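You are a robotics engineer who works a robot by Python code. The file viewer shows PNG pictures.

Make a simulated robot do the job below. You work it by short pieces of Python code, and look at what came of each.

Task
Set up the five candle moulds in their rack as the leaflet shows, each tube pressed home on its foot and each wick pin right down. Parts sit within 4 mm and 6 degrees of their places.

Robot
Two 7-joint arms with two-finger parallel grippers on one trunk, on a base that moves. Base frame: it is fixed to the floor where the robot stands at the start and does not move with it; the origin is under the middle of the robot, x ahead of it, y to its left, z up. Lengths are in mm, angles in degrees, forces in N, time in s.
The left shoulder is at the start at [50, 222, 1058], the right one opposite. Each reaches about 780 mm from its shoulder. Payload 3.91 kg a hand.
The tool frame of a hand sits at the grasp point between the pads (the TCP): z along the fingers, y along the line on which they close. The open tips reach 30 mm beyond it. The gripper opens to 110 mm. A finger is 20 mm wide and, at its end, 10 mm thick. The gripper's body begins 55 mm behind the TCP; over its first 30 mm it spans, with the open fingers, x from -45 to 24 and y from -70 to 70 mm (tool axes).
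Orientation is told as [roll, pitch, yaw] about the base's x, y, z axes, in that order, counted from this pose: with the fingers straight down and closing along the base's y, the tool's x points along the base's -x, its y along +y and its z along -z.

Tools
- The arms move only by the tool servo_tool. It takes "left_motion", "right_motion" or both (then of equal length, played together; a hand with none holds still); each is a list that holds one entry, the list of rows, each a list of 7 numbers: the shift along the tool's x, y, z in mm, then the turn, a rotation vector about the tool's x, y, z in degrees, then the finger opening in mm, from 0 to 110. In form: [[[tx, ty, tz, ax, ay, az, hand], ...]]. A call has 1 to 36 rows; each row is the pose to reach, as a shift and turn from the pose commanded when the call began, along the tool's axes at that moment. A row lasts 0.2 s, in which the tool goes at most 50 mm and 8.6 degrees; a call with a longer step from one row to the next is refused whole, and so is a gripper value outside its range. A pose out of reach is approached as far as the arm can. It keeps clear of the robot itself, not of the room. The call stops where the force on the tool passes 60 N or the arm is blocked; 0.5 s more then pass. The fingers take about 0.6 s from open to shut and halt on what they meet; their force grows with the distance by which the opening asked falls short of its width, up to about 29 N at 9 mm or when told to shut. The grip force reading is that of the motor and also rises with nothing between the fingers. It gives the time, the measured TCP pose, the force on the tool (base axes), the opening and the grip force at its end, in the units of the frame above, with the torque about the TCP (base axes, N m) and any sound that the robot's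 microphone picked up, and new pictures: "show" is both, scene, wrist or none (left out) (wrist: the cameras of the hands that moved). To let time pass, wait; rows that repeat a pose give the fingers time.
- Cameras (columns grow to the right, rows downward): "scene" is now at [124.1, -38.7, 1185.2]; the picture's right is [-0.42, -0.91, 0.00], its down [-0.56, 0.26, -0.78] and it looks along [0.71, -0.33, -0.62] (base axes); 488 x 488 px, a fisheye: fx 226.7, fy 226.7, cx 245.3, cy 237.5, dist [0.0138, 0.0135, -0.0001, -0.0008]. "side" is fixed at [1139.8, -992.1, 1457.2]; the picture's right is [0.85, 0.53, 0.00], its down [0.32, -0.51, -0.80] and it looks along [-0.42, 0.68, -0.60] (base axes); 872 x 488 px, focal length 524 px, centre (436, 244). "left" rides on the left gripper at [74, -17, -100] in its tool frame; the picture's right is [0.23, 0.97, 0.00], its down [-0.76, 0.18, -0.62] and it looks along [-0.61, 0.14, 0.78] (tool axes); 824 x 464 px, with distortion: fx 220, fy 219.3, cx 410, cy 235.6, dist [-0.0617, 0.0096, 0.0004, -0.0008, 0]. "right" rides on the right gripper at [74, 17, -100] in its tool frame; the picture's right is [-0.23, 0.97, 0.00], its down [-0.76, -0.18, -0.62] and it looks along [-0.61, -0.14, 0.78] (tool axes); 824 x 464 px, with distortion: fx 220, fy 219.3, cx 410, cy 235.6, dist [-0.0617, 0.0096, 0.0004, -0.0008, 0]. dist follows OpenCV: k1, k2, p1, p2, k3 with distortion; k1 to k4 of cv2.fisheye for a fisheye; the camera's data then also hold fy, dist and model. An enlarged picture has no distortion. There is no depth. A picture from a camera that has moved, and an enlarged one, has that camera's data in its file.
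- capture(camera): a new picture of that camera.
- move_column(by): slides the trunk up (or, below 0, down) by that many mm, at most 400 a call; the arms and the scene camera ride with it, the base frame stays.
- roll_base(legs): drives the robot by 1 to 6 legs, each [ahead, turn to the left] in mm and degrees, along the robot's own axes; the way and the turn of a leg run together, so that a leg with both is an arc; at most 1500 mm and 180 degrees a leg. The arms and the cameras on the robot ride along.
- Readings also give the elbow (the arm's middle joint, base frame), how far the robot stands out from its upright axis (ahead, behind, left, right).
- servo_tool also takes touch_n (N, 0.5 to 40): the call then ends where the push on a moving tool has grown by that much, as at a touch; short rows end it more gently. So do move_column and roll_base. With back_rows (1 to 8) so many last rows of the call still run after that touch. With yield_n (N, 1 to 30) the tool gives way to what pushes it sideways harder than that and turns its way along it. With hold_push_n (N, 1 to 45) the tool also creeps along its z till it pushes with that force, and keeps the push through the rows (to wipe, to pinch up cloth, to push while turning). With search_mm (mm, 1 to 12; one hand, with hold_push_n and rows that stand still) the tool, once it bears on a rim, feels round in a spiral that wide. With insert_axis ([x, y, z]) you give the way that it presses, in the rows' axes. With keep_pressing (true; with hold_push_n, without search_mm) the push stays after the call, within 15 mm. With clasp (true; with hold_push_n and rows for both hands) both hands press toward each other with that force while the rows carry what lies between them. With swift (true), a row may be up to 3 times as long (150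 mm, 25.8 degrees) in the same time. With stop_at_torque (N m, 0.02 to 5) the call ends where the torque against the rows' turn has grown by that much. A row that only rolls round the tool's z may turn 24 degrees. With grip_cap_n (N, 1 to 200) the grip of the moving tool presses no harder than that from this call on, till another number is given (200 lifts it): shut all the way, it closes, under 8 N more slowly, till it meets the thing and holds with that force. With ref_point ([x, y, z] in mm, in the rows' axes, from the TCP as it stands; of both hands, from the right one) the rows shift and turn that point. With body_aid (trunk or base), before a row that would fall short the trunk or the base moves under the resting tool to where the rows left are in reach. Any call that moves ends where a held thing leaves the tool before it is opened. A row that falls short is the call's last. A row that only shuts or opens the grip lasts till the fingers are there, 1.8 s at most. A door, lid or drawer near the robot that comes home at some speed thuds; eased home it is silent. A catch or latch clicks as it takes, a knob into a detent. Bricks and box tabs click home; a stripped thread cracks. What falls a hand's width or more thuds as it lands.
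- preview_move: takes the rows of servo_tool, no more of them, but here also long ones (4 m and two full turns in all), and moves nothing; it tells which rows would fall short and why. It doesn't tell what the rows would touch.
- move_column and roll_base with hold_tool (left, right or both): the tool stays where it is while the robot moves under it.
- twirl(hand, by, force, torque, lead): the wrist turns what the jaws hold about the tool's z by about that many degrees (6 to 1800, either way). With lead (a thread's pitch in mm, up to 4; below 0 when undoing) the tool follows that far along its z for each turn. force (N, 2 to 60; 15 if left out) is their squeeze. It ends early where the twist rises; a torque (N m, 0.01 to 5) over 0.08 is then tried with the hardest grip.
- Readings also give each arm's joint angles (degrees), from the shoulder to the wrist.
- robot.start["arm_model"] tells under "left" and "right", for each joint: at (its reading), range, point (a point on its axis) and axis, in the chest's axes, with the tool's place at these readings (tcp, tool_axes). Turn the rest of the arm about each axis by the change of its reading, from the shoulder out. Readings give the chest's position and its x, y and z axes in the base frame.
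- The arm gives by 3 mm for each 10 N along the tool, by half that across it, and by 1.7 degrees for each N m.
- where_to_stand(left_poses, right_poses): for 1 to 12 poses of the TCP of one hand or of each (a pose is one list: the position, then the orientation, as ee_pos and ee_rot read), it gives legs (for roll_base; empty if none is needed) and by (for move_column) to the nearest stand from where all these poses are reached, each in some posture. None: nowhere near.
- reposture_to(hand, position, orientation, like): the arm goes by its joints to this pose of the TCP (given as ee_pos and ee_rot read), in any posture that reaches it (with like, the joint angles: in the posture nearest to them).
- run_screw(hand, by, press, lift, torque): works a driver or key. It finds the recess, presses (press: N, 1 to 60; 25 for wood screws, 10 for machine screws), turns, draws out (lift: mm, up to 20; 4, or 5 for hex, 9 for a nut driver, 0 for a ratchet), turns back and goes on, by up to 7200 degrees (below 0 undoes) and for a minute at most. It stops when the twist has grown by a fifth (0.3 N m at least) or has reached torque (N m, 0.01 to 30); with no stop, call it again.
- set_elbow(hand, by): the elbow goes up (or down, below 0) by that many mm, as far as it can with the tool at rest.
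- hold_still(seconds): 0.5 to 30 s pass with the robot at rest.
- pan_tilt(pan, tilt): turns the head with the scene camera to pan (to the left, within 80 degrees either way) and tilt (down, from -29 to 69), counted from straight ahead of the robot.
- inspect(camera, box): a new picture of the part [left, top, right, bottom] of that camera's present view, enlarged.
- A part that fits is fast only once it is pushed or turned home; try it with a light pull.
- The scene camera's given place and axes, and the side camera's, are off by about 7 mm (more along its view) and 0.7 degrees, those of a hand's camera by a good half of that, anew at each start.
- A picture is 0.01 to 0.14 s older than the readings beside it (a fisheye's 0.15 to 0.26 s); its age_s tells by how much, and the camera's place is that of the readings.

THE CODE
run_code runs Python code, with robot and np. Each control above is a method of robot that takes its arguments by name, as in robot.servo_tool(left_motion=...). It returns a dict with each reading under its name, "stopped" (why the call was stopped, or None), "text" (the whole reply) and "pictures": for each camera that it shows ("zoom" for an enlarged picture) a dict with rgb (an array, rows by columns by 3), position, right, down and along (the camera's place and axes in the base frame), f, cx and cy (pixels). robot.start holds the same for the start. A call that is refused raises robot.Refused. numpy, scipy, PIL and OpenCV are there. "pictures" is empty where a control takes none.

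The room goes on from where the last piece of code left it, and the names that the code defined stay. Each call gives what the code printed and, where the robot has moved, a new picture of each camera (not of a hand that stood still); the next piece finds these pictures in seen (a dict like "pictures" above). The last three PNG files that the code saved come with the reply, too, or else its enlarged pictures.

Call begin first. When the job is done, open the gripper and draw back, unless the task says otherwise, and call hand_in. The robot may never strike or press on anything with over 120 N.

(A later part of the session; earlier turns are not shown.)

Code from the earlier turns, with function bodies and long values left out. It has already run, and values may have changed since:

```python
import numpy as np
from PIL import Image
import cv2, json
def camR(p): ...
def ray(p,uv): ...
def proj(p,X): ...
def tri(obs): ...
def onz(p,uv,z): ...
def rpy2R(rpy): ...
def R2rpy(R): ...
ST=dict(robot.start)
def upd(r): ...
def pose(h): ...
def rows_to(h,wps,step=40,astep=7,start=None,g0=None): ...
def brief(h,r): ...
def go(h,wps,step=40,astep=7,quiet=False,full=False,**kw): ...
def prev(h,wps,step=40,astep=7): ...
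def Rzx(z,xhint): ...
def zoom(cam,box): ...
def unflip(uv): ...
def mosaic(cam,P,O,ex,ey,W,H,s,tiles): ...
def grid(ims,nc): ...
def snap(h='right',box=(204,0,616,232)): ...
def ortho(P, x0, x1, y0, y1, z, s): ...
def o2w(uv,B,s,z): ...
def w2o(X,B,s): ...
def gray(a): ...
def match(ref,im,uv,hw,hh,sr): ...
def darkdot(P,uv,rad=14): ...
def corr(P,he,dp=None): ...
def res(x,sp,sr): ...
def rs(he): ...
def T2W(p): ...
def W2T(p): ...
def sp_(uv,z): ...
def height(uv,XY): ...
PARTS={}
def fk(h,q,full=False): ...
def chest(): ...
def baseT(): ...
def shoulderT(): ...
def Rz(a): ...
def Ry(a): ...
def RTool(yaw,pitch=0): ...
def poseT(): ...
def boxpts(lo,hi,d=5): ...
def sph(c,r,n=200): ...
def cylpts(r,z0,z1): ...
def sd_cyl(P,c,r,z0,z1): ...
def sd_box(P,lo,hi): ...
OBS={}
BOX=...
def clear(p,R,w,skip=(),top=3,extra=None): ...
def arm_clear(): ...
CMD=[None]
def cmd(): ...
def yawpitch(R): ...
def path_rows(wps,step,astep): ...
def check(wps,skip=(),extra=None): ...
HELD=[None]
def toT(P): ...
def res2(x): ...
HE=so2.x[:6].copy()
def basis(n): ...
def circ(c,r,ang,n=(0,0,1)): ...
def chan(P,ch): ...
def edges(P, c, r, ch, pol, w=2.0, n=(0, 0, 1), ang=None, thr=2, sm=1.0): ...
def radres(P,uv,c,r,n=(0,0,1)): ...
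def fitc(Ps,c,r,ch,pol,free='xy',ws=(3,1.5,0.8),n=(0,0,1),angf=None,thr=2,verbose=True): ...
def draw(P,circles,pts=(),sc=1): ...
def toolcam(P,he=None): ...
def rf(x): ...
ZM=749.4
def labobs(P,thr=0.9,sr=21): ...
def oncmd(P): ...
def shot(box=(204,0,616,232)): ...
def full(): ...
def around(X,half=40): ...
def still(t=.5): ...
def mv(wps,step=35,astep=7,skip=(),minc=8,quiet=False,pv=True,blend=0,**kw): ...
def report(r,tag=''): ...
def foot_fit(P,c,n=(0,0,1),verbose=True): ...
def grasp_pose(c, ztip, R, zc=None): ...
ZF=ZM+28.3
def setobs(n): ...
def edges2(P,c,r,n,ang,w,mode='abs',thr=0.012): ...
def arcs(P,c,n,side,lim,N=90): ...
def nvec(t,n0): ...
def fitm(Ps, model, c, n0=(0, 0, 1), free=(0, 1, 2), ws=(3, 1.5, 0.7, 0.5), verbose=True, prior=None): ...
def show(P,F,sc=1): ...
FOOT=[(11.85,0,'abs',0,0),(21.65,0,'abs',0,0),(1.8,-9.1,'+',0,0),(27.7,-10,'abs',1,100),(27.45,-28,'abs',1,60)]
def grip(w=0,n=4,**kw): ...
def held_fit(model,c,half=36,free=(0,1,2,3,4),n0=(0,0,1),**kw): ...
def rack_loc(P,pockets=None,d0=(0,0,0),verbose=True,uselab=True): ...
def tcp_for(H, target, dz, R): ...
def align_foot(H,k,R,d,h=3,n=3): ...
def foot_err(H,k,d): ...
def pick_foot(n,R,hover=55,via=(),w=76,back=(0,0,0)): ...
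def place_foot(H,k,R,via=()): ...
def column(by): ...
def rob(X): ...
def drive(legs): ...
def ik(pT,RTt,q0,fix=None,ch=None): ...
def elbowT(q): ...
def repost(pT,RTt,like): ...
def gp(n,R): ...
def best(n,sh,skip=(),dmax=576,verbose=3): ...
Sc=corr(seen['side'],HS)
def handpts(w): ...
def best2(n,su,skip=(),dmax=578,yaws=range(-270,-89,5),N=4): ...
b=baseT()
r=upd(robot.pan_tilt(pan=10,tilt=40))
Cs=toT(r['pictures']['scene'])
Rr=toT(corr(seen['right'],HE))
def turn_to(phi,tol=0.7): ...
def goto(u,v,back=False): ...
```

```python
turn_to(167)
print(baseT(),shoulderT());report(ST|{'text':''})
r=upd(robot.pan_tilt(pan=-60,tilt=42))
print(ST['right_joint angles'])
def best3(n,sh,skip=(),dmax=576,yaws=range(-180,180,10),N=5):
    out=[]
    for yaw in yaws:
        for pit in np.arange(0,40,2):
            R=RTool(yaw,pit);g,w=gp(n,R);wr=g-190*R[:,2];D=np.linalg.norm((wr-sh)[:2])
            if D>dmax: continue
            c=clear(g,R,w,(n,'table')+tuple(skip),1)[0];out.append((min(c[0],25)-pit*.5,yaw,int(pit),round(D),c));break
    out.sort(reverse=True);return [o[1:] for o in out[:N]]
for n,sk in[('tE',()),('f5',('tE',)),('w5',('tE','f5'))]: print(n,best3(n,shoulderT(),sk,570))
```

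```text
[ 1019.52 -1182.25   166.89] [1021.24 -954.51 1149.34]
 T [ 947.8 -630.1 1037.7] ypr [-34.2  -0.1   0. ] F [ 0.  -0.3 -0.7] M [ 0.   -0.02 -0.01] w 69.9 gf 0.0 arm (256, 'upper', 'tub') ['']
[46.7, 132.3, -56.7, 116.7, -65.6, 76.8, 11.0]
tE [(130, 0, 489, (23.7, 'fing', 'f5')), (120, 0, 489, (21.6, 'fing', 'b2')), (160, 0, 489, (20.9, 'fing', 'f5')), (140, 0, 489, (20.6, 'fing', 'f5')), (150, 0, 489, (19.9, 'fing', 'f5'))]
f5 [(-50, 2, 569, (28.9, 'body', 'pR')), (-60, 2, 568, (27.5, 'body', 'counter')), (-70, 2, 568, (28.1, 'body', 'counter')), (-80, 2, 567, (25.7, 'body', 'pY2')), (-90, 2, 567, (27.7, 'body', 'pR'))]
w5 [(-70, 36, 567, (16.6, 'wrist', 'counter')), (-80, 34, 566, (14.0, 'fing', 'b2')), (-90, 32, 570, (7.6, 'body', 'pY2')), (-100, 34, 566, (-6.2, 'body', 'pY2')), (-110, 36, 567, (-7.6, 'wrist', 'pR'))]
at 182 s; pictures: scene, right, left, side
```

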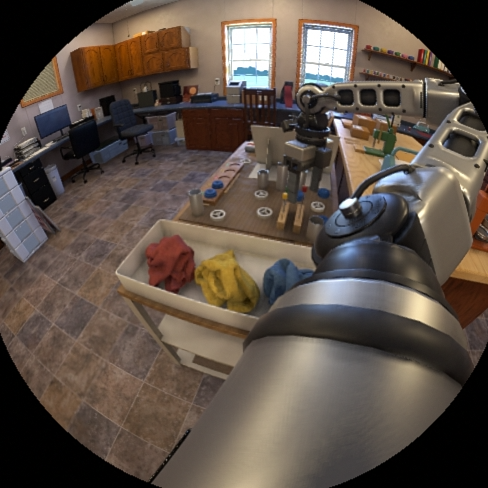

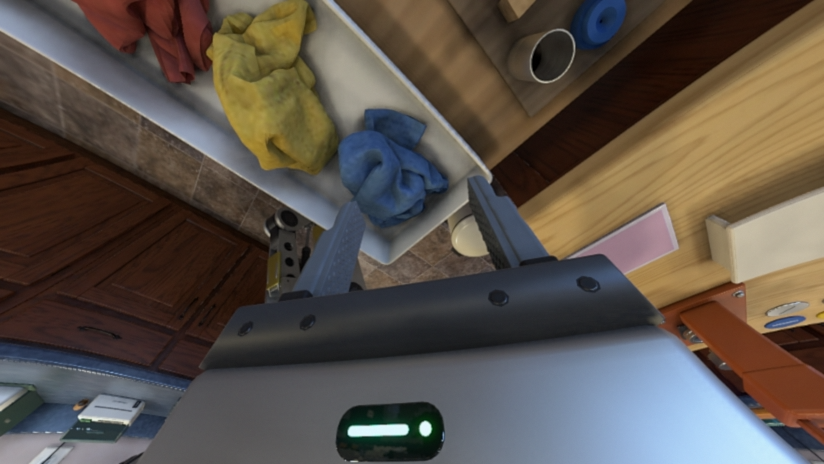

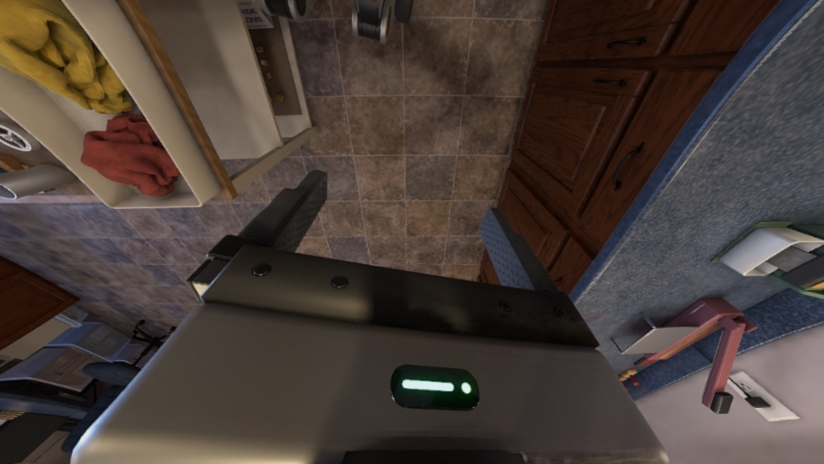

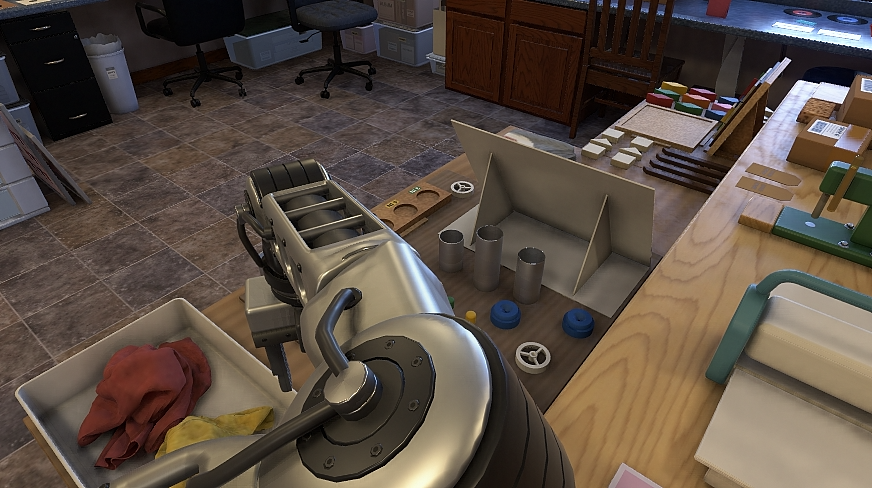

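```python
column(-60)
SV2=[]
for p,y in[([1000,-470,990],-90),([960,-440,985],-30),([1010,-440,990],-150)]:
    mv([(p,RTool(y))],step=25,blend=.5);still();SV2.append(shot((170,0,650,270)));print(ST['right_joint angles'],W2T(ST['right_elbow']).round())
Image.fromarray(grid([draw(P,[(PARTS['tE'],24.5),([*PARTS['f5'][:2],ZF],21.7),([*PARTS['w5'][:2],ZM+14],29.3)]+[(PARTS[n]-[0,0,4],8) for n in PARTS if n[0]=='p'],proj(P,[[1135,v,900] for v in range(-660,-200,20)])) for P in SV2],2)).save('a.png')
```

```text
col T [ 947.2 -630.   980. ] ypr [-34.2   0.    0. ] F [-0.4 -0.5 -0.1] M [ 0.01 -0.01  0.  ] w 69.9 gf 0.0 arm (199, 'upper', 'tub') ['stops so far: 1']
  shoulder [1022. -955. 1089.]
[59.4 fing pR] T [1001.4 -470.3  989.3] ypr [-89.9   0.    0.2] F [-0.   0.8  0.1] M [ 0.   -0.01 -0.01] w 69.9 gf 0.2 arm (199, 'upper', 'tub') ['stops so far: 1']
[33.6, 122.1, -57.1, 74.0, -59.3, 80.9, 34.8] [1150. -717. 1215.]
[42.1 fing pR] T [ 960.5 -439.5  984.5] ypr [-30.2  -0.3  -0.1] F [-0.1  0.7  0. ] M [0.01 0.   0.02] w 69.9 gf 0.0 arm (183, 'upper', 'counter') ['stops so far: 1']
[30.9, 108.6, -41.5, 60.7, -71.7, 90.2, -23.2] [1116. -682. 1167.]
[42.3 fing pR] T [1008.9 -440.5  989.1] ypr [-150.1   -0.2   -0.3] F [-0.1  0.4 -0.4] M [0.01 0.01 0.06] w 69.9 gf 0.1 arm (198, 'upper', 'tub') ['stops so far: 1']
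[25.4, 119.0, -54.6, 62.3, -54.5, 81.3, 87.0] [1125. -704. 1211.]
at 193 s; pictures: scene, right, left, side, a.png
```

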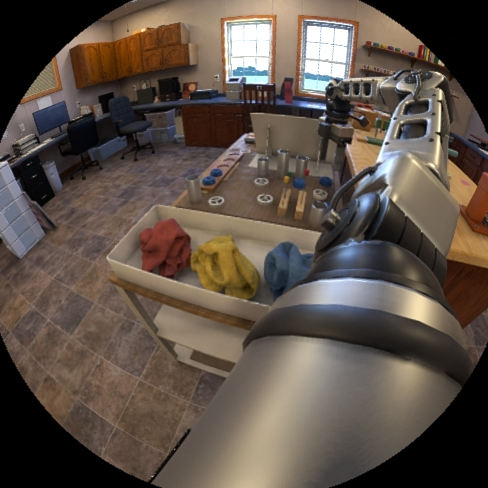

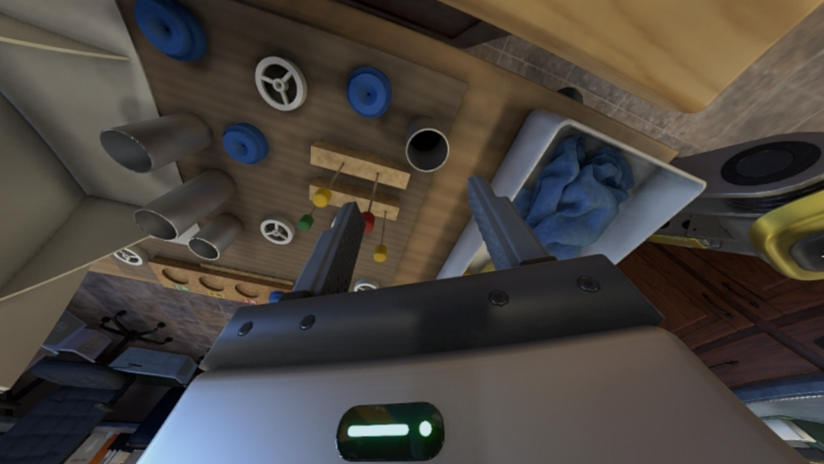

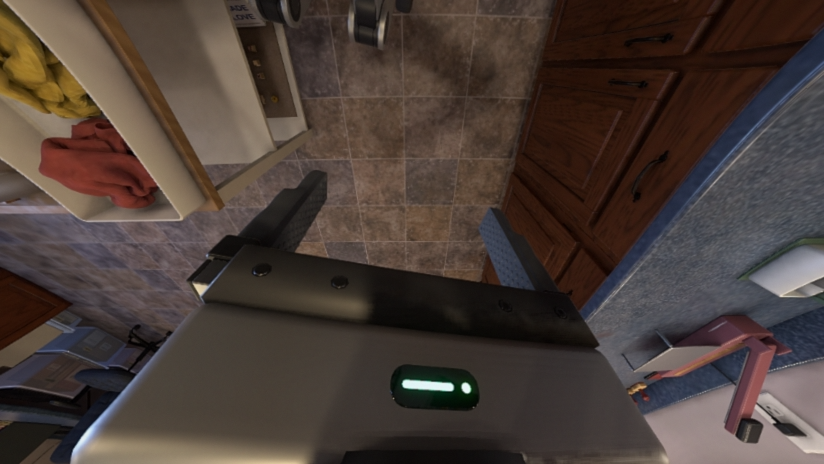

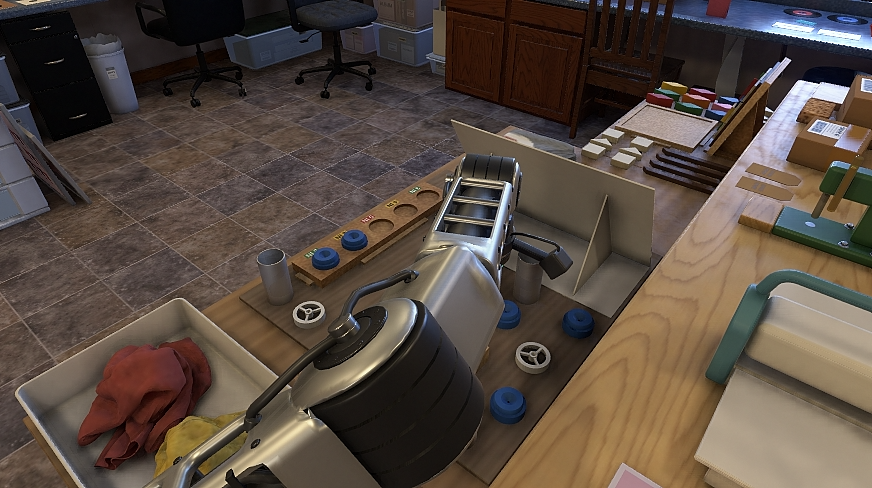

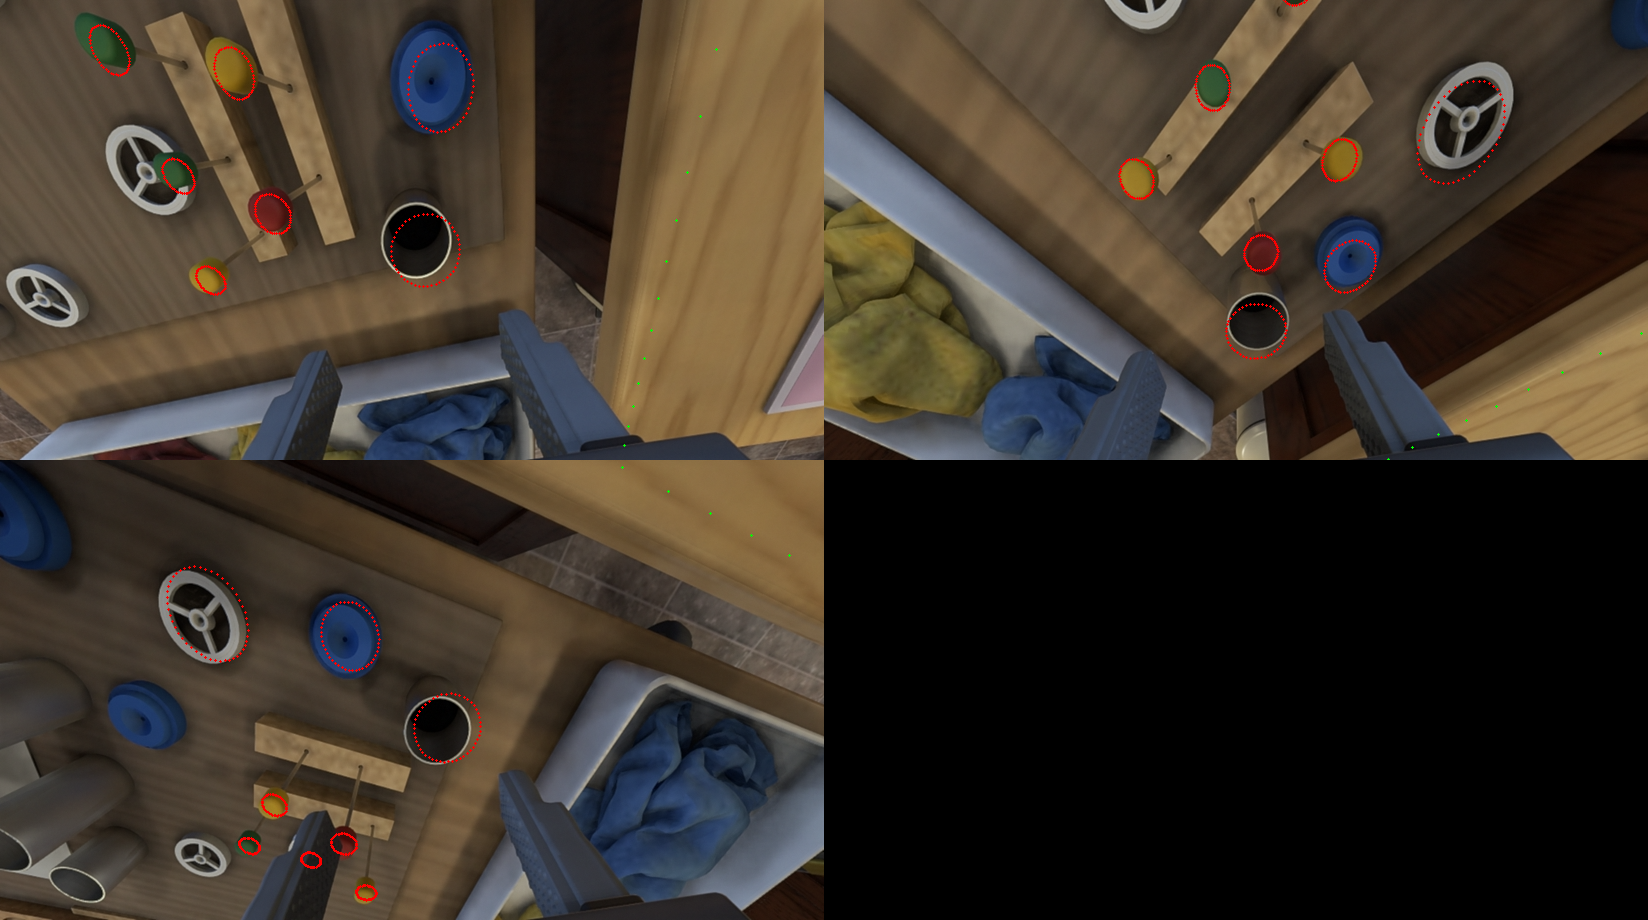

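```python
for z in(860,880,900,920): print(z,onz(SV2[0],[(640,30),(602,400)],z)[:,0],onz(SV2[2],[(470,0),(820,180)],z)[:,0],onz(SV2[1],[(470,420),(820,262)],z)[:,0])
TUBE=[(24.45,0,'ridge',0,0)]
F=fitm(SV2,TUBE,PARTS['tE']+[-4,4,-2],ws=(6,3,1.5,1));PARTS['tE'][:]=F['c']
F=fitm(SV2,FOOT[:3],[*(PARTS['f5'][:2]+[-4,4]),ZF],ws=(5,3,1.5,1));PARTS['f5'][:2]=F['c'][:2]
SPID=[(29.3,0,'-',0,0),(22.25,0,'+',0,0)]
F=fitm(SV2[1:],SPID,[*(PARTS['w5'][:2]+[-4,4]),ZM+14],ws=(4,3,1.5,1));PARTS['w5'][:2]=F['c'][:2]
for n,obs in dict(pR=[(0,(319,177)),(1,(428,200)),(2,(360,308))],pY2=[(0,(290,88)),(1,(482,143)),(2,(306,292))],pY1=[(1,(345,157)),(2,(372,366))],pG1=[(0,(228,160))],pG2=[(0,(184,65)),(1,(456,11))]).items():
    X=np.mean([onz(SV2[k],uv,781.5) for k,uv in obs],0);print(n,X,tri([(SV2[k],uv) for k,uv in obs]) if len(obs)>1 else '')
    PARTS[n][:2]=X[:2]
def blob(P,X,col,rad=14):
    uv=proj(P,X);im=P['rgb'].astype(float);r_,g_,b_=im[...,0],im[...,1],im[...,2]
    m={'R':(r_>1.9*g_)&(r_>50),'Y':(g_>2.2*b_)&(r_>g_)&(g_>.62*r_)&(r_>90),'G':(g_>1.2*r_)&(g_>1.15*b_)}[col]
    n_,lab,st,cen=cv2.connectedComponentsWithStats(cv2.morphologyEx(m.astype(np.uint8),cv2.MORPH_OPEN,np.ones((3,3))))
    ok=[i for i in range(1,n_) if st[i,4]>60]
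    if not ok: return None,None
    i=min(ok,key=lambda i:np.linalg.norm(cen[i]-uv));return cen[i],lab==i
for n,ks in dict(pR=(0,1),pY2=(0,1,2),pY1=(0,1,2),pG1=(0,1),pG2=(0,2)).items():
    print(n,tri([(SV2[k],blob(SV2[k],PARTS[n]-[0,0,10],n[1])[0]) for k in ks]),PARTS[n][2])
```

```text
860 [1125.33 1134.32] [1129.69 1125.78] [1083.48 1126.59]
880 [1115.53 1123.72] [1125.14 1121.57] [1067.36 1106.55]
900 [1105.74 1113.13] [1120.59 1117.37] [1051.24 1086.52]
920 [1095.95 1102.54] [1116.03 1113.16] [1035.11 1066.48]
  fit [1006.3  -459.74  824.3     0.      0.  ] inl 137 / 216 med [0.04, 0.09, 0.08]
  fit [1036.27 -374.53  775.31    0.      0.  ] inl 161 / 640 med [0.32, 0.48, -0.46, -0.01, 0.54, -0.34, -0.01, 0.56, -0.29]
  fit [1014.98 -263.12  760.63    0.      0.  ] inl 167 / 472 med [0.45, -0.1, 0.33, -0.12]
pR [ 943.01 -408.38  781.5 ] (array([ 943.53, -408.33,  784.28]), [0.8, 0.3, 0.6])
pY2 [ 943.25 -358.09  781.5 ] (array([ 943.55, -358.33,  783.13]), [0.7, 0.2, 0.5])
pY1 [ 883.   -434.31  781.5 ] (array([ 883.35, -434.21,  782.52]), [0.3, 0.3])
pG1 [ 882.15 -383.    781.5 ] 
pG2 [ 882.38 -332.87  781.5 ] (array([ 883.09, -333.43,  784.19]), [0.6, 0.6])
pR (array([ 947.48, -411.03,  910.98]), [0.8, 0.8]) 913.5766626634836
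pY2 (array([ 946.11, -360.6 ,  884.93]), [2.1, 0.7, 1.5]) 889.2214427896082
pY1 (array([ 886.5 , -436.19,  888.14]), [1.3, 0.5, 0.8]) 889.3648391328122
pG1 (array([ 885.03, -385.  ,  859.  ]), [0.8, 0.8]) 865.2606281940245
pG2 (array([ 881.49, -332.77,  852.98]), [0.6, 0.6]) 865.2163160803858
at 193 s; pictures: none, as the robot has not moved
```

```python
BOX['counter']=([1114,-700,0],[1800,1200,905])
for n,p in dict(pR=(947.5,-411,921),pY2=(946,-360.6,896),pY1=(886.5,-436,897),pG1=(885,-385,871),pG2=(882,-333,869)).items(): PARTS[n][:]=p
BOX['b1']=([870,-455,ZM],[896,-312,784]);BOX['b2']=([930,-455,ZM],[957,-312,784])
for n in('tE','f5','w5','pR','pY2','pY1','pG1','pG2'): setobs(n)
for n in('f3','f4','tB','tC','tD','w4'): PARTS[n][:2]+=[-3.5,4];setobs(n)
for dep in(22,35):
  for yaw in range(-240,60,15):
    R=RTool(yaw);g=grasp_pose(PARTS['tE'],PARTS['tE'][2]-dep,R);print(dep,yaw,clear(g,R,64,('tE',),2))
for yaw in range(-150,-20,15):
    R=RTool(yaw,2);g=grasp_pose(PARTS['f5'],ZM+8.5,R);print('f5',yaw,clear(g,R,72,('tE','f5','table'),2),np.linalg.norm((g-190*R[:,2]-shoulderT())[:2]))
```

```text
22 -240 [(18.9, 'box', 'pR'), (26.3, 'fing', 'b2')]
22 -225 [(22.6, 'box', 'pR'), (32.1, 'fing', 'f5')]
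22 -210 [(21.8, 'box', 'pR'), (31.0, 'fing', 'f5')]
22 -195 [(18.6, 'box', 'pR'), (22.3, 'cam', 'counter')]
22 -180 [(18.0, 'cam', 'counter'), (23.4, 'box', 'pR')]
22 -165 [(11.4, 'body', 'pR'), (17.1, 'cam', 'counter')]
22 -150 [(6.2, 'body', 'pR'), (17.6, 'fing', 'pR')]
22 -135 [(10.6, 'body', 'pR'), (17.5, 'fing', 'pR')]
22 -120 [(9.8, 'body', 'pR'), (16.8, 'fing', 'pR')]
22 -105 [(5.7, 'body', 'pR'), (19.3, 'fing', 'pR')]
22 -90 [(15.3, 'body', 'pR'), (19.7, 'fing', 'b2')]
22 -75 [(20.2, 'fing', 'b2'), (28.8, 'body', 'pR')]
22 -60 [(15.7, 'cam', 'pR'), (26.3, 'fing', 'b2')]
22 -45 [(1.9, 'cam', 'pR'), (23.5, 'cam', 'pY2')]
22 -30 [(-3.7, 'cam', 'pR'), (28.4, 'cam', 'pY2')]
22 -15 [(-1.3, 'cam', 'pR'), (31.2, 'cam', 'pY1')]
22 0 [(9.3, 'cam', 'pR'), (25.3, 'cam', 'pY1')]
22 15 [(11.4, 'body', 'pR'), (26.0, 'fing', 'pR')]
22 30 [(6.2, 'body', 'pR'), (17.6, 'fing', 'pR')]
22 45 [(10.6, 'body', 'pR'), (17.5, 'fing', 'pR')]
35 -240 [(18.9, 'box', 'pR'), (19.6, 'fing', 'b2')]
35 -225 [(22.6, 'box', 'pR'), (24.1, 'fing', 'f5')]
35 -210 [(21.8, 'box', 'pR'), (22.6, 'fing', 'f5')]
35 -195 [(12.8, 'cam', 'counter'), (18.6, 'box', 'pR')]
35 -180 [(7.3, 'cam', 'counter'), (22.9, 'fing', 'f5')]
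35 -165 [(6.0, 'cam', 'counter'), (11.4, 'body', 'pR')]
35 -150 [(6.2, 'body', 'pR'), (8.6, 'cam', 'counter')]
35 -135 [(10.6, 'body', 'pR'), (13.6, 'fing', 'b2')]
35 -120 [(9.5, 'fing', 'b2'), (9.8, 'body', 'pR')]
35 -105 [(5.7, 'body', 'pR'), (8.8, 'fing', 'b2')]
35 -90 [(9.0, 'fing', 'b2'), (15.3, 'body', 'pR')]
35 -75 [(10.1, 'fing', 'b2'), (28.8, 'body', 'pR')]
35 -60 [(11.4, 'cam', 'pR'), (17.1, 'cam', 'pY2')]
35 -45 [(-5.1, 'cam', 'pR'), (11.8, 'cam', 'pY2')]
35 -30 [(-5.6, 'cam', 'pR'), (18.5, 'cam', 'pY2')]
35 -15 [(-5.8, 'cam', 'pR'), (21.8, 'cam', 'pY1')]
35 0 [(3.4, 'cam', 'pR'), (14.3, 'cam', 'pY1')]
35 15 [(11.4, 'body', 'pR'), (19.9, 'cam', 'pY1')]
35 30 [(6.2, 'body', 'pR'), (17.6, 'fing', 'pR')]
35 45 [(10.6, 'body', 'pR'), (13.6, 'fing', 'b2')]
f5 -150 [(-20.8, 'cam', 'counter'), (30.0, 'body', 'counter')] 576.6434621396114
f5 -135 [(-15.3, 'cam', 'counter'), (20.9, 'body', 'pY2')] 575.107843302
f5 -120 [(-6.5, 'cam', 'counter'), (17.3, 'body', 'counter')] 573.9430826580408
f5 -105 [(10.1, 'cam', 'counter'), (16.9, 'body', 'counter')] 573.2310024717456
f5 -90 [(20.7, 'body', 'counter'), (23.7, 'fing', 'counter')] 573.0218675028193
f5 -75 [(14.9, 'body', 'counter'), (21.6, 'fing', 'counter')] 573.3304754537525
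f5 -60 [(13.4, 'body', 'counter'), (23.3, 'fing', 'counter')] 574.1349958518188
f5 -45 [(16.2, 'body', 'counter'), (26.4, 'body', 'pR')] 575.3786813774427
f5 -30 [(15.9, 'cam', 'pY2'), (23.3, 'body', 'counter')] 576.9742693463214
at 193 s; pictures: none, as the robot has not moved
```

```python
R=RTool(-72);g=grasp_pose(PARTS['tE'],PARTS['tE'][2]-24,R)
mv([([1008,-462,985],R,66)],step=25,blend=.4)
mv([(g+[0,0,55],R)],step=15,blend=.3);print(ST['right_joint angles'],W2T(ST['right_elbow']).round())
still();P=around([PARTS['tE'],PARTS['tE']-[0,0,76]],34)
TUBE=[(24.45,0,'ridge',0,0)]
F=fitm([P],TUBE,PARTS['tE'],ws=(5,3,1.5,1.2))
c=F['c']
for m in[(25.05,0,'abs',-1,80),(23.85,0,'abs',0,0),(25.05,-76,'abs',1,60)]:
    e=edges2(P,c+[0,0,m[1]],m[0],(0,0,1),arcs(P,c,(0,0,1),m[3],m[4]),.5 if m[1]==0 else 2,m[2]);print(m,len(e),np.median(radres(P,e,c+[0,0,m[1]],m[0])))
Image.fromarray(draw(P,[(c,24.45),(c-[0,0,76],25.05)],sc=2)).save('a.png')
```

```text
[39.8 fing pR] T [1008.6 -463.2  984.7] ypr [-71.8   0.1   0.1] F [-0.  -0.6 -0.5] M [-0.01  0.02 -0.03] w 65.7 gf 0.0 arm (198, 'upper', 'tub') ['stops so far: 1']
[31.9 fing tE] T [1007.7 -460.2  885.7] ypr [-72.    0.1   0.2] F [-0.1  0.6  0.2] M [0.02 0.08 0.01] w 65.7 gf 0.1 arm (117, 'fore', 'pR') ['stops so far: 1']
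[40.7, 113.6, -72.4, 73.0, -62.9, 69.0, 16.2] [1144. -697. 1171.]
  fit [1005.83 -460.31  823.93    0.      0.  ] inl 120 / 120 med [-0.01]
(25.05, 0, 'abs', -1, 80) 40 0.0747929277644328
(23.85, 0, 'abs', 0, 0) 90 -0.09733206227572389
(25.05, -76, 'abs', 1, 60) 30 0.5287220395849417
at 198 s; pictures: scene, right, side, a.png
```

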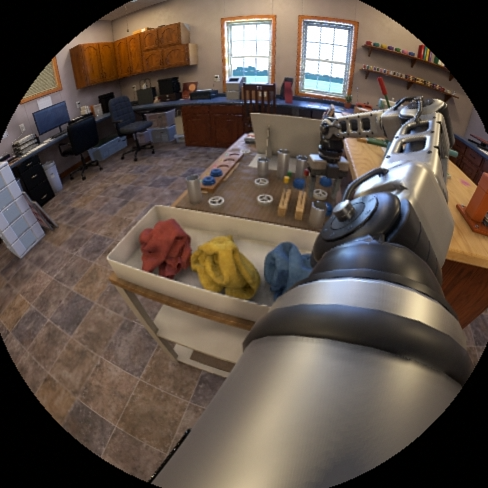

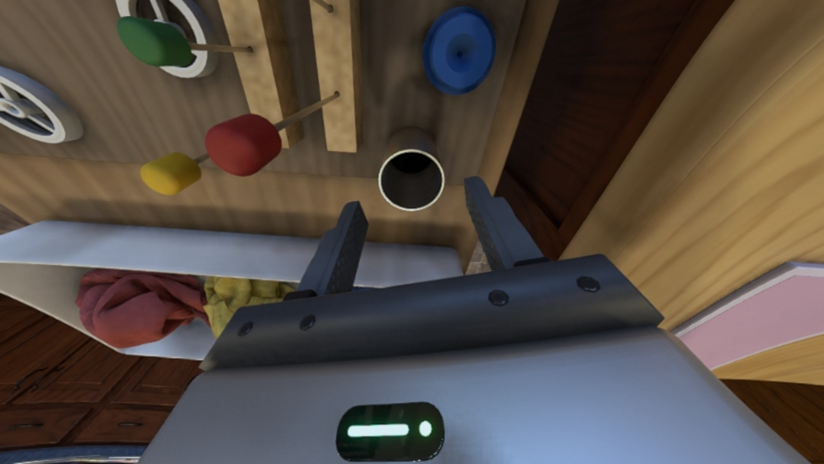

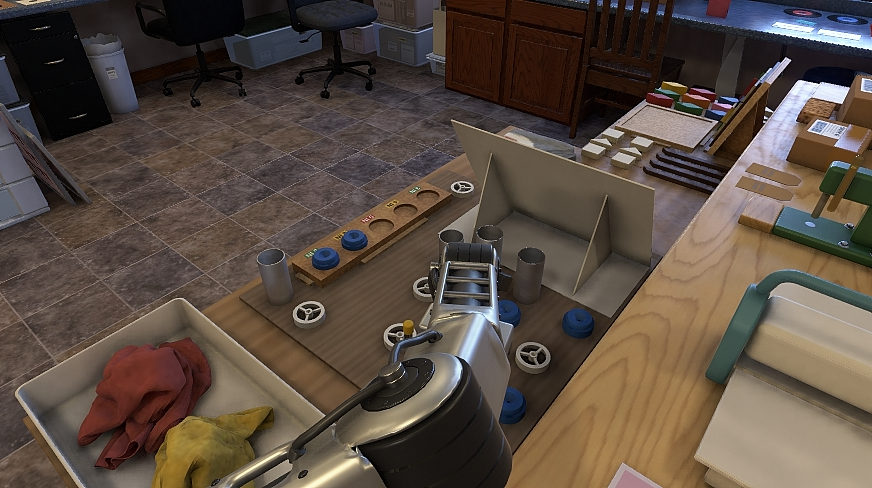

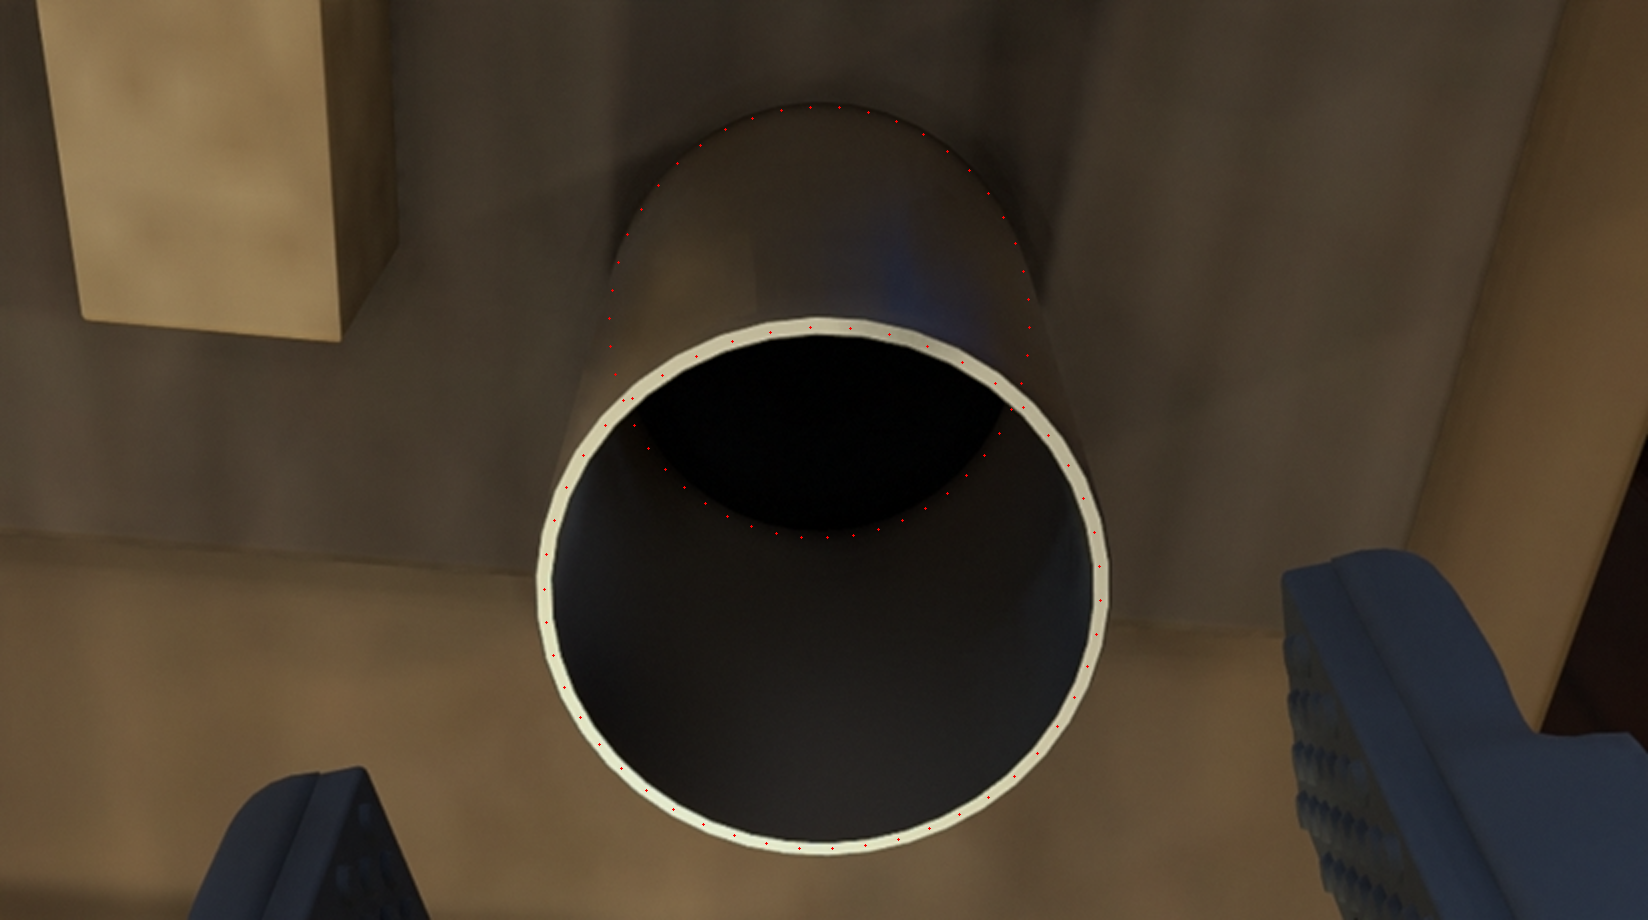

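```python
PARTS['tE'][:]=c;setobs('tE')
g=grasp_pose(c,c[2]-24,R)
r=mv([(g,R)],step=5,minc=5,touch_n=5);assert not r['stopped']
r=grip();assert 47<r['right_width']<53
del OBS['tE']
mv([(g+[0,0,25],R)],step=8,minc=5)
still();H=held_fit(TUBE,c+[0,0,25],free=(0,1,2),ws=(3,1.5,1.2));print(H['ct'])
HELD[0]=np.concatenate([circ(H['ct']+z*H['nt'],25.2,np.linspace(0,6.28,24),H['nt']) for z in np.linspace(0,-76,6)])
mv([([1006,-535,g[2]+45],R),([800,-540,g[2]+45],R),([775,-455,g[2]+30],R)],step=20)
print(ST['right_joint angles'])
```

```text
[7.2 fing tE] T [1004.6 -459.9  828.7] ypr [-72.    0.1   0.2] F [-0.   1.1  0.9] M [-0.02  0.01  0.  ] w 65.7 gf 0.1 arm (67, 'fore', 'pR') ['stops so far: 1']
[-24.0 fing tE] T [1006.4 -459.2  828.5] ypr [-72.    0.1   0.2] F [-0.2 -0.1  1.1] M [-0.    0.02  0.  ] w 50.5 gf 28.6 arm (67, 'fore', 'pR') ['stops so far: 1']
[31.4 body pR] T [1005.7 -459.8  853.7] ypr [-72.    0.1   0.2] F [ 0.1 -0.1  0.2] M [-0.    0.02  0.  ] w 50.5 gf 29.3 arm (89, 'fore', 'pR') ['stops so far: 1']
  fit [1006.04 -461.88  848.82    0.      0.  ] inl 54 / 91 med [0.0]
[-1.55 -0.29  6.12]
[26.7 held table] T [ 774.9 -455.5  859.1] ypr [-71.9  -0.   -0.3] F [ 0.6 -0.1  0.3] M [-0.02 -0.05  0.01] w 50.5 gf 29.2 arm (120, 'fore', 'pY1') ['stops so far: 1']
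[57.2, 67.2, -38.6, 43.4, -113.1, 94.8, 28.4]
at 209 s; pictures: scene, right, side, 375_zoom.png
```

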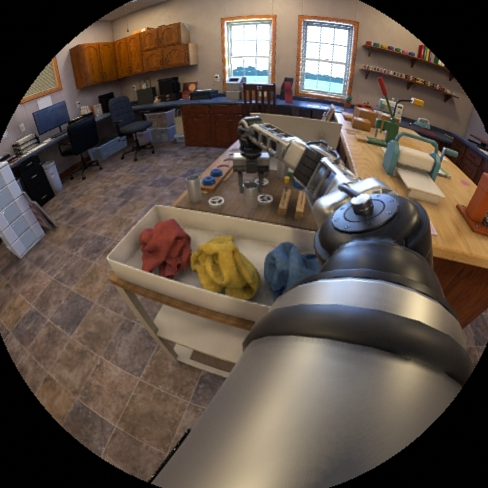

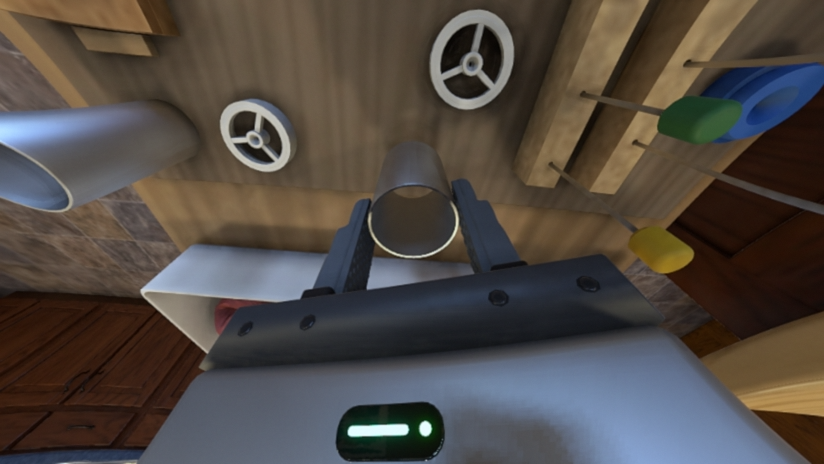

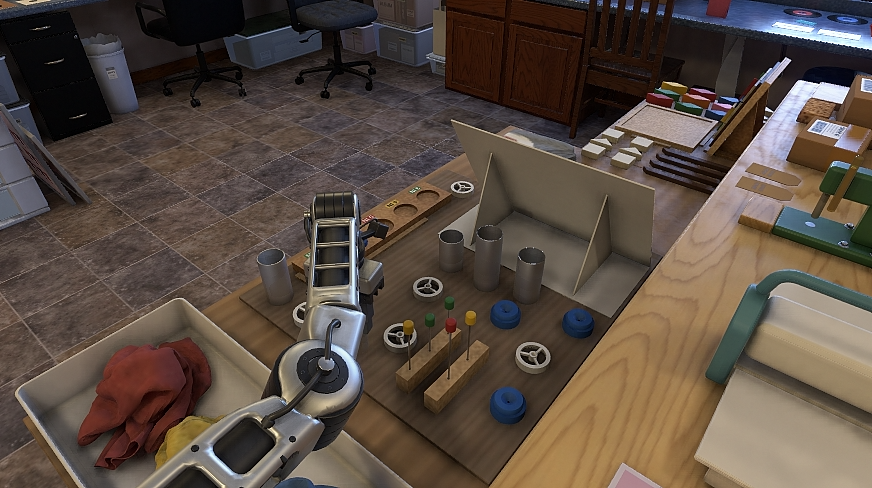

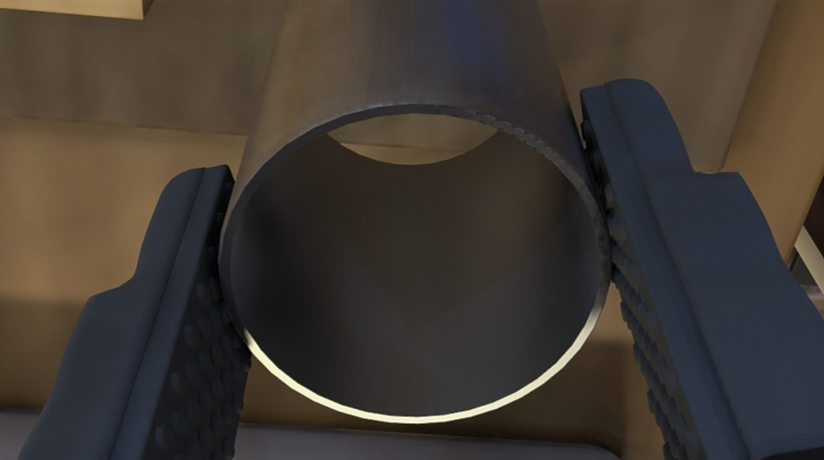

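```python
mv([([770,-450,g[2]+6],R)],step=8,minc=1)
r=mv([([770,-450,g[2]-6],R)],step=.8,minc=-20,touch_n=3)
HELD[0]=None;grip(68)
mv([(cmd()[0]+[0,0,55],None)],step=12)
still();P=around([[770,-451,826],[770,-451,750]],34);F=fitm([P],TUBE,[770,-451,825],ws=(5,3,1.5,1.2));PARTS['tE'][:]=F['c'];setobs('tE')
mv([([790,-500,975],None),([1000,-480,985],RTool(-85))],step=25);print(ST['right_joint angles'],W2T(ST['right_elbow']).round())
```

```text
[4.4 held table] T [ 769.7 -449.4  834.8] ypr [-71.9  -0.   -0.3] F [ 0.  -0.3 -0.1] M [-0.02  0.02  0.04] w 50.5 gf 29.4 arm (104, 'fore', 'pY1') ['stops so far: 1']
[-7.6 held table] T [ 769.6 -449.9  829.6] ypr [-71.9   0.1  -0.3] F [ 0.3 -0.3  0.6] M [ 0.02  0.   -0.03] w 50.5 gf 29.1 arm (100, 'fore', 'pY1') ['stops so far: 1', "stopped in row 12 (right hand): the force on the tool changed by as much as was asked; the commanded pose now lies on the row's line, as far along as "]
[36.9 fing w4] T [ 770.8 -450.2  828.9] ypr [-72.    0.1  -0.3] F [ 0.8  0.2 -0.1] M [-0.02  0.02  0.01] w 67.5 gf 0.0 arm (100, 'fore', 'pY1') ['stops so far: 1']
[49.1 fing w4] T [ 771.6 -450.9  884.8] ypr [-72.    0.1  -0.3] F [-0.1 -0.2 -0.7] M [ 0.   -0.02 -0.01] w 67.5 gf 0.0 arm (137, 'upper', 'counter') ['stops so far: 1']
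  fit [ 768.95 -449.73  823.74    0.      0.  ] inl 120 / 120 med [-0.0]
[42.8 fing tE] T [ 999.1 -480.2  983.7] ypr [-84.9   0.   -0.4] F [-0.3 -0.2 -0.6] M [-0.01  0.06  0.03] w 67.5 gf 0.1 arm (187, 'upper', 'counter') ['stops so far: 1']
[53.5, 117.9, -60.9, 77.7, -73.0, 89.3, 35.7] [1174. -712. 1172.]
at 219 s; pictures: scene, right, side, 387_zoom.png
```

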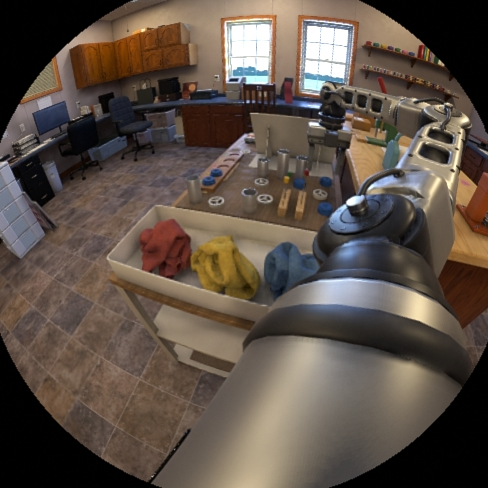

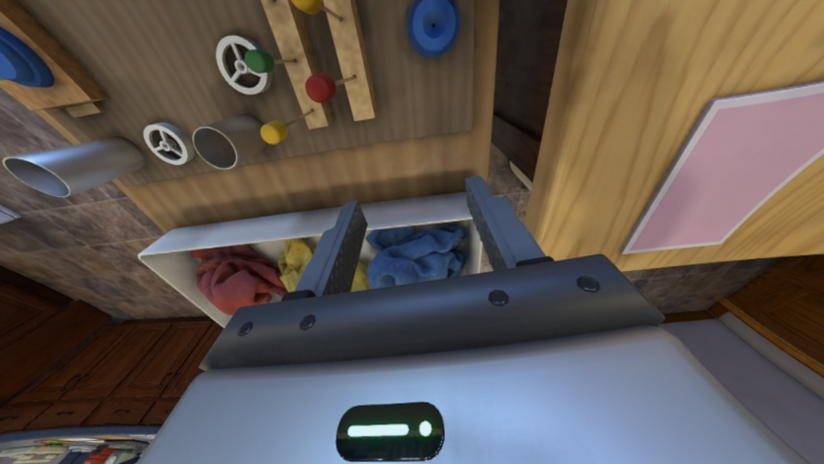

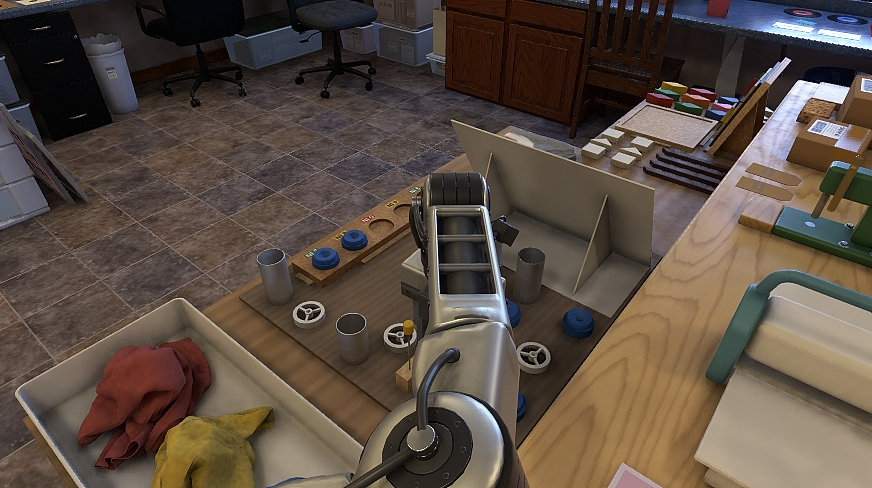

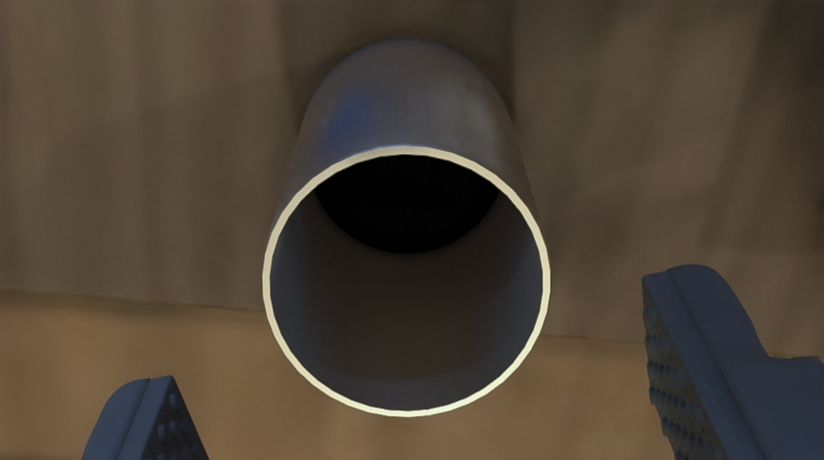

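```python
mv([([1030,-470,1010],RTool(-90,6),70)],step=20)
column(-60)
R=RTool(-90,6);g=grasp_pose(PARTS['f5'],ZM+8.5,R)
mv([([g[0],-440,870],R),(g+[0,-20,60],R)],step=15,blend=.4);print(ST['right_joint angles'],W2T(ST['right_elbow']).round())
still();P=around([*PARTS['f5'][:2],ZF],42);F=fitm([P],FOOT,[*PARTS['f5'][:2],ZF],ws=(6,3,1.5,.7,.5))
Image.fromarray(show(P,F)).save('a.png')
```

```text
[65.4 fing pR] T [1030.5 -468.6 1008.6] ypr [-89.9   5.9  -0.2] F [ 0.3  0.1 -0.7] M [0.   0.   0.02] w 69.6 gf 0.2 arm (196, 'upper', 'counter') ['stops so far: 1']
col T [1029.8 -469.1  949.9] ypr [-89.8   5.8  -0.2] F [ 0.  -0.3  0.6] M [ 0.   -0.02  0.01] w 69.6 gf 0.0 arm (143, 'upper', 'counter') ['stops so far: 1']
  shoulder [1021. -954. 1031.]
[20.7 body counter] T [1036.4 -396.3  847.8] ypr [-90.1   6.    0.3] F [-0.3  0.1 -0.3] M [0.   0.04 0.  ] w 69.6 gf 0.2 arm (88, 'fore', 'pR') ['stops so far: 1']
[57.0, 106.9, -74.6, 55.2, -75.8, 76.5, 26.0] [1142. -683. 1071.]
  fit [1036.68 -374.64  778.68    0.      0.  ] inl 290 / 318 med [-0.0, -0.05, 0.04, 0.05, 0.08]
at 224 s; pictures: scene, right, left, side, a.png
```

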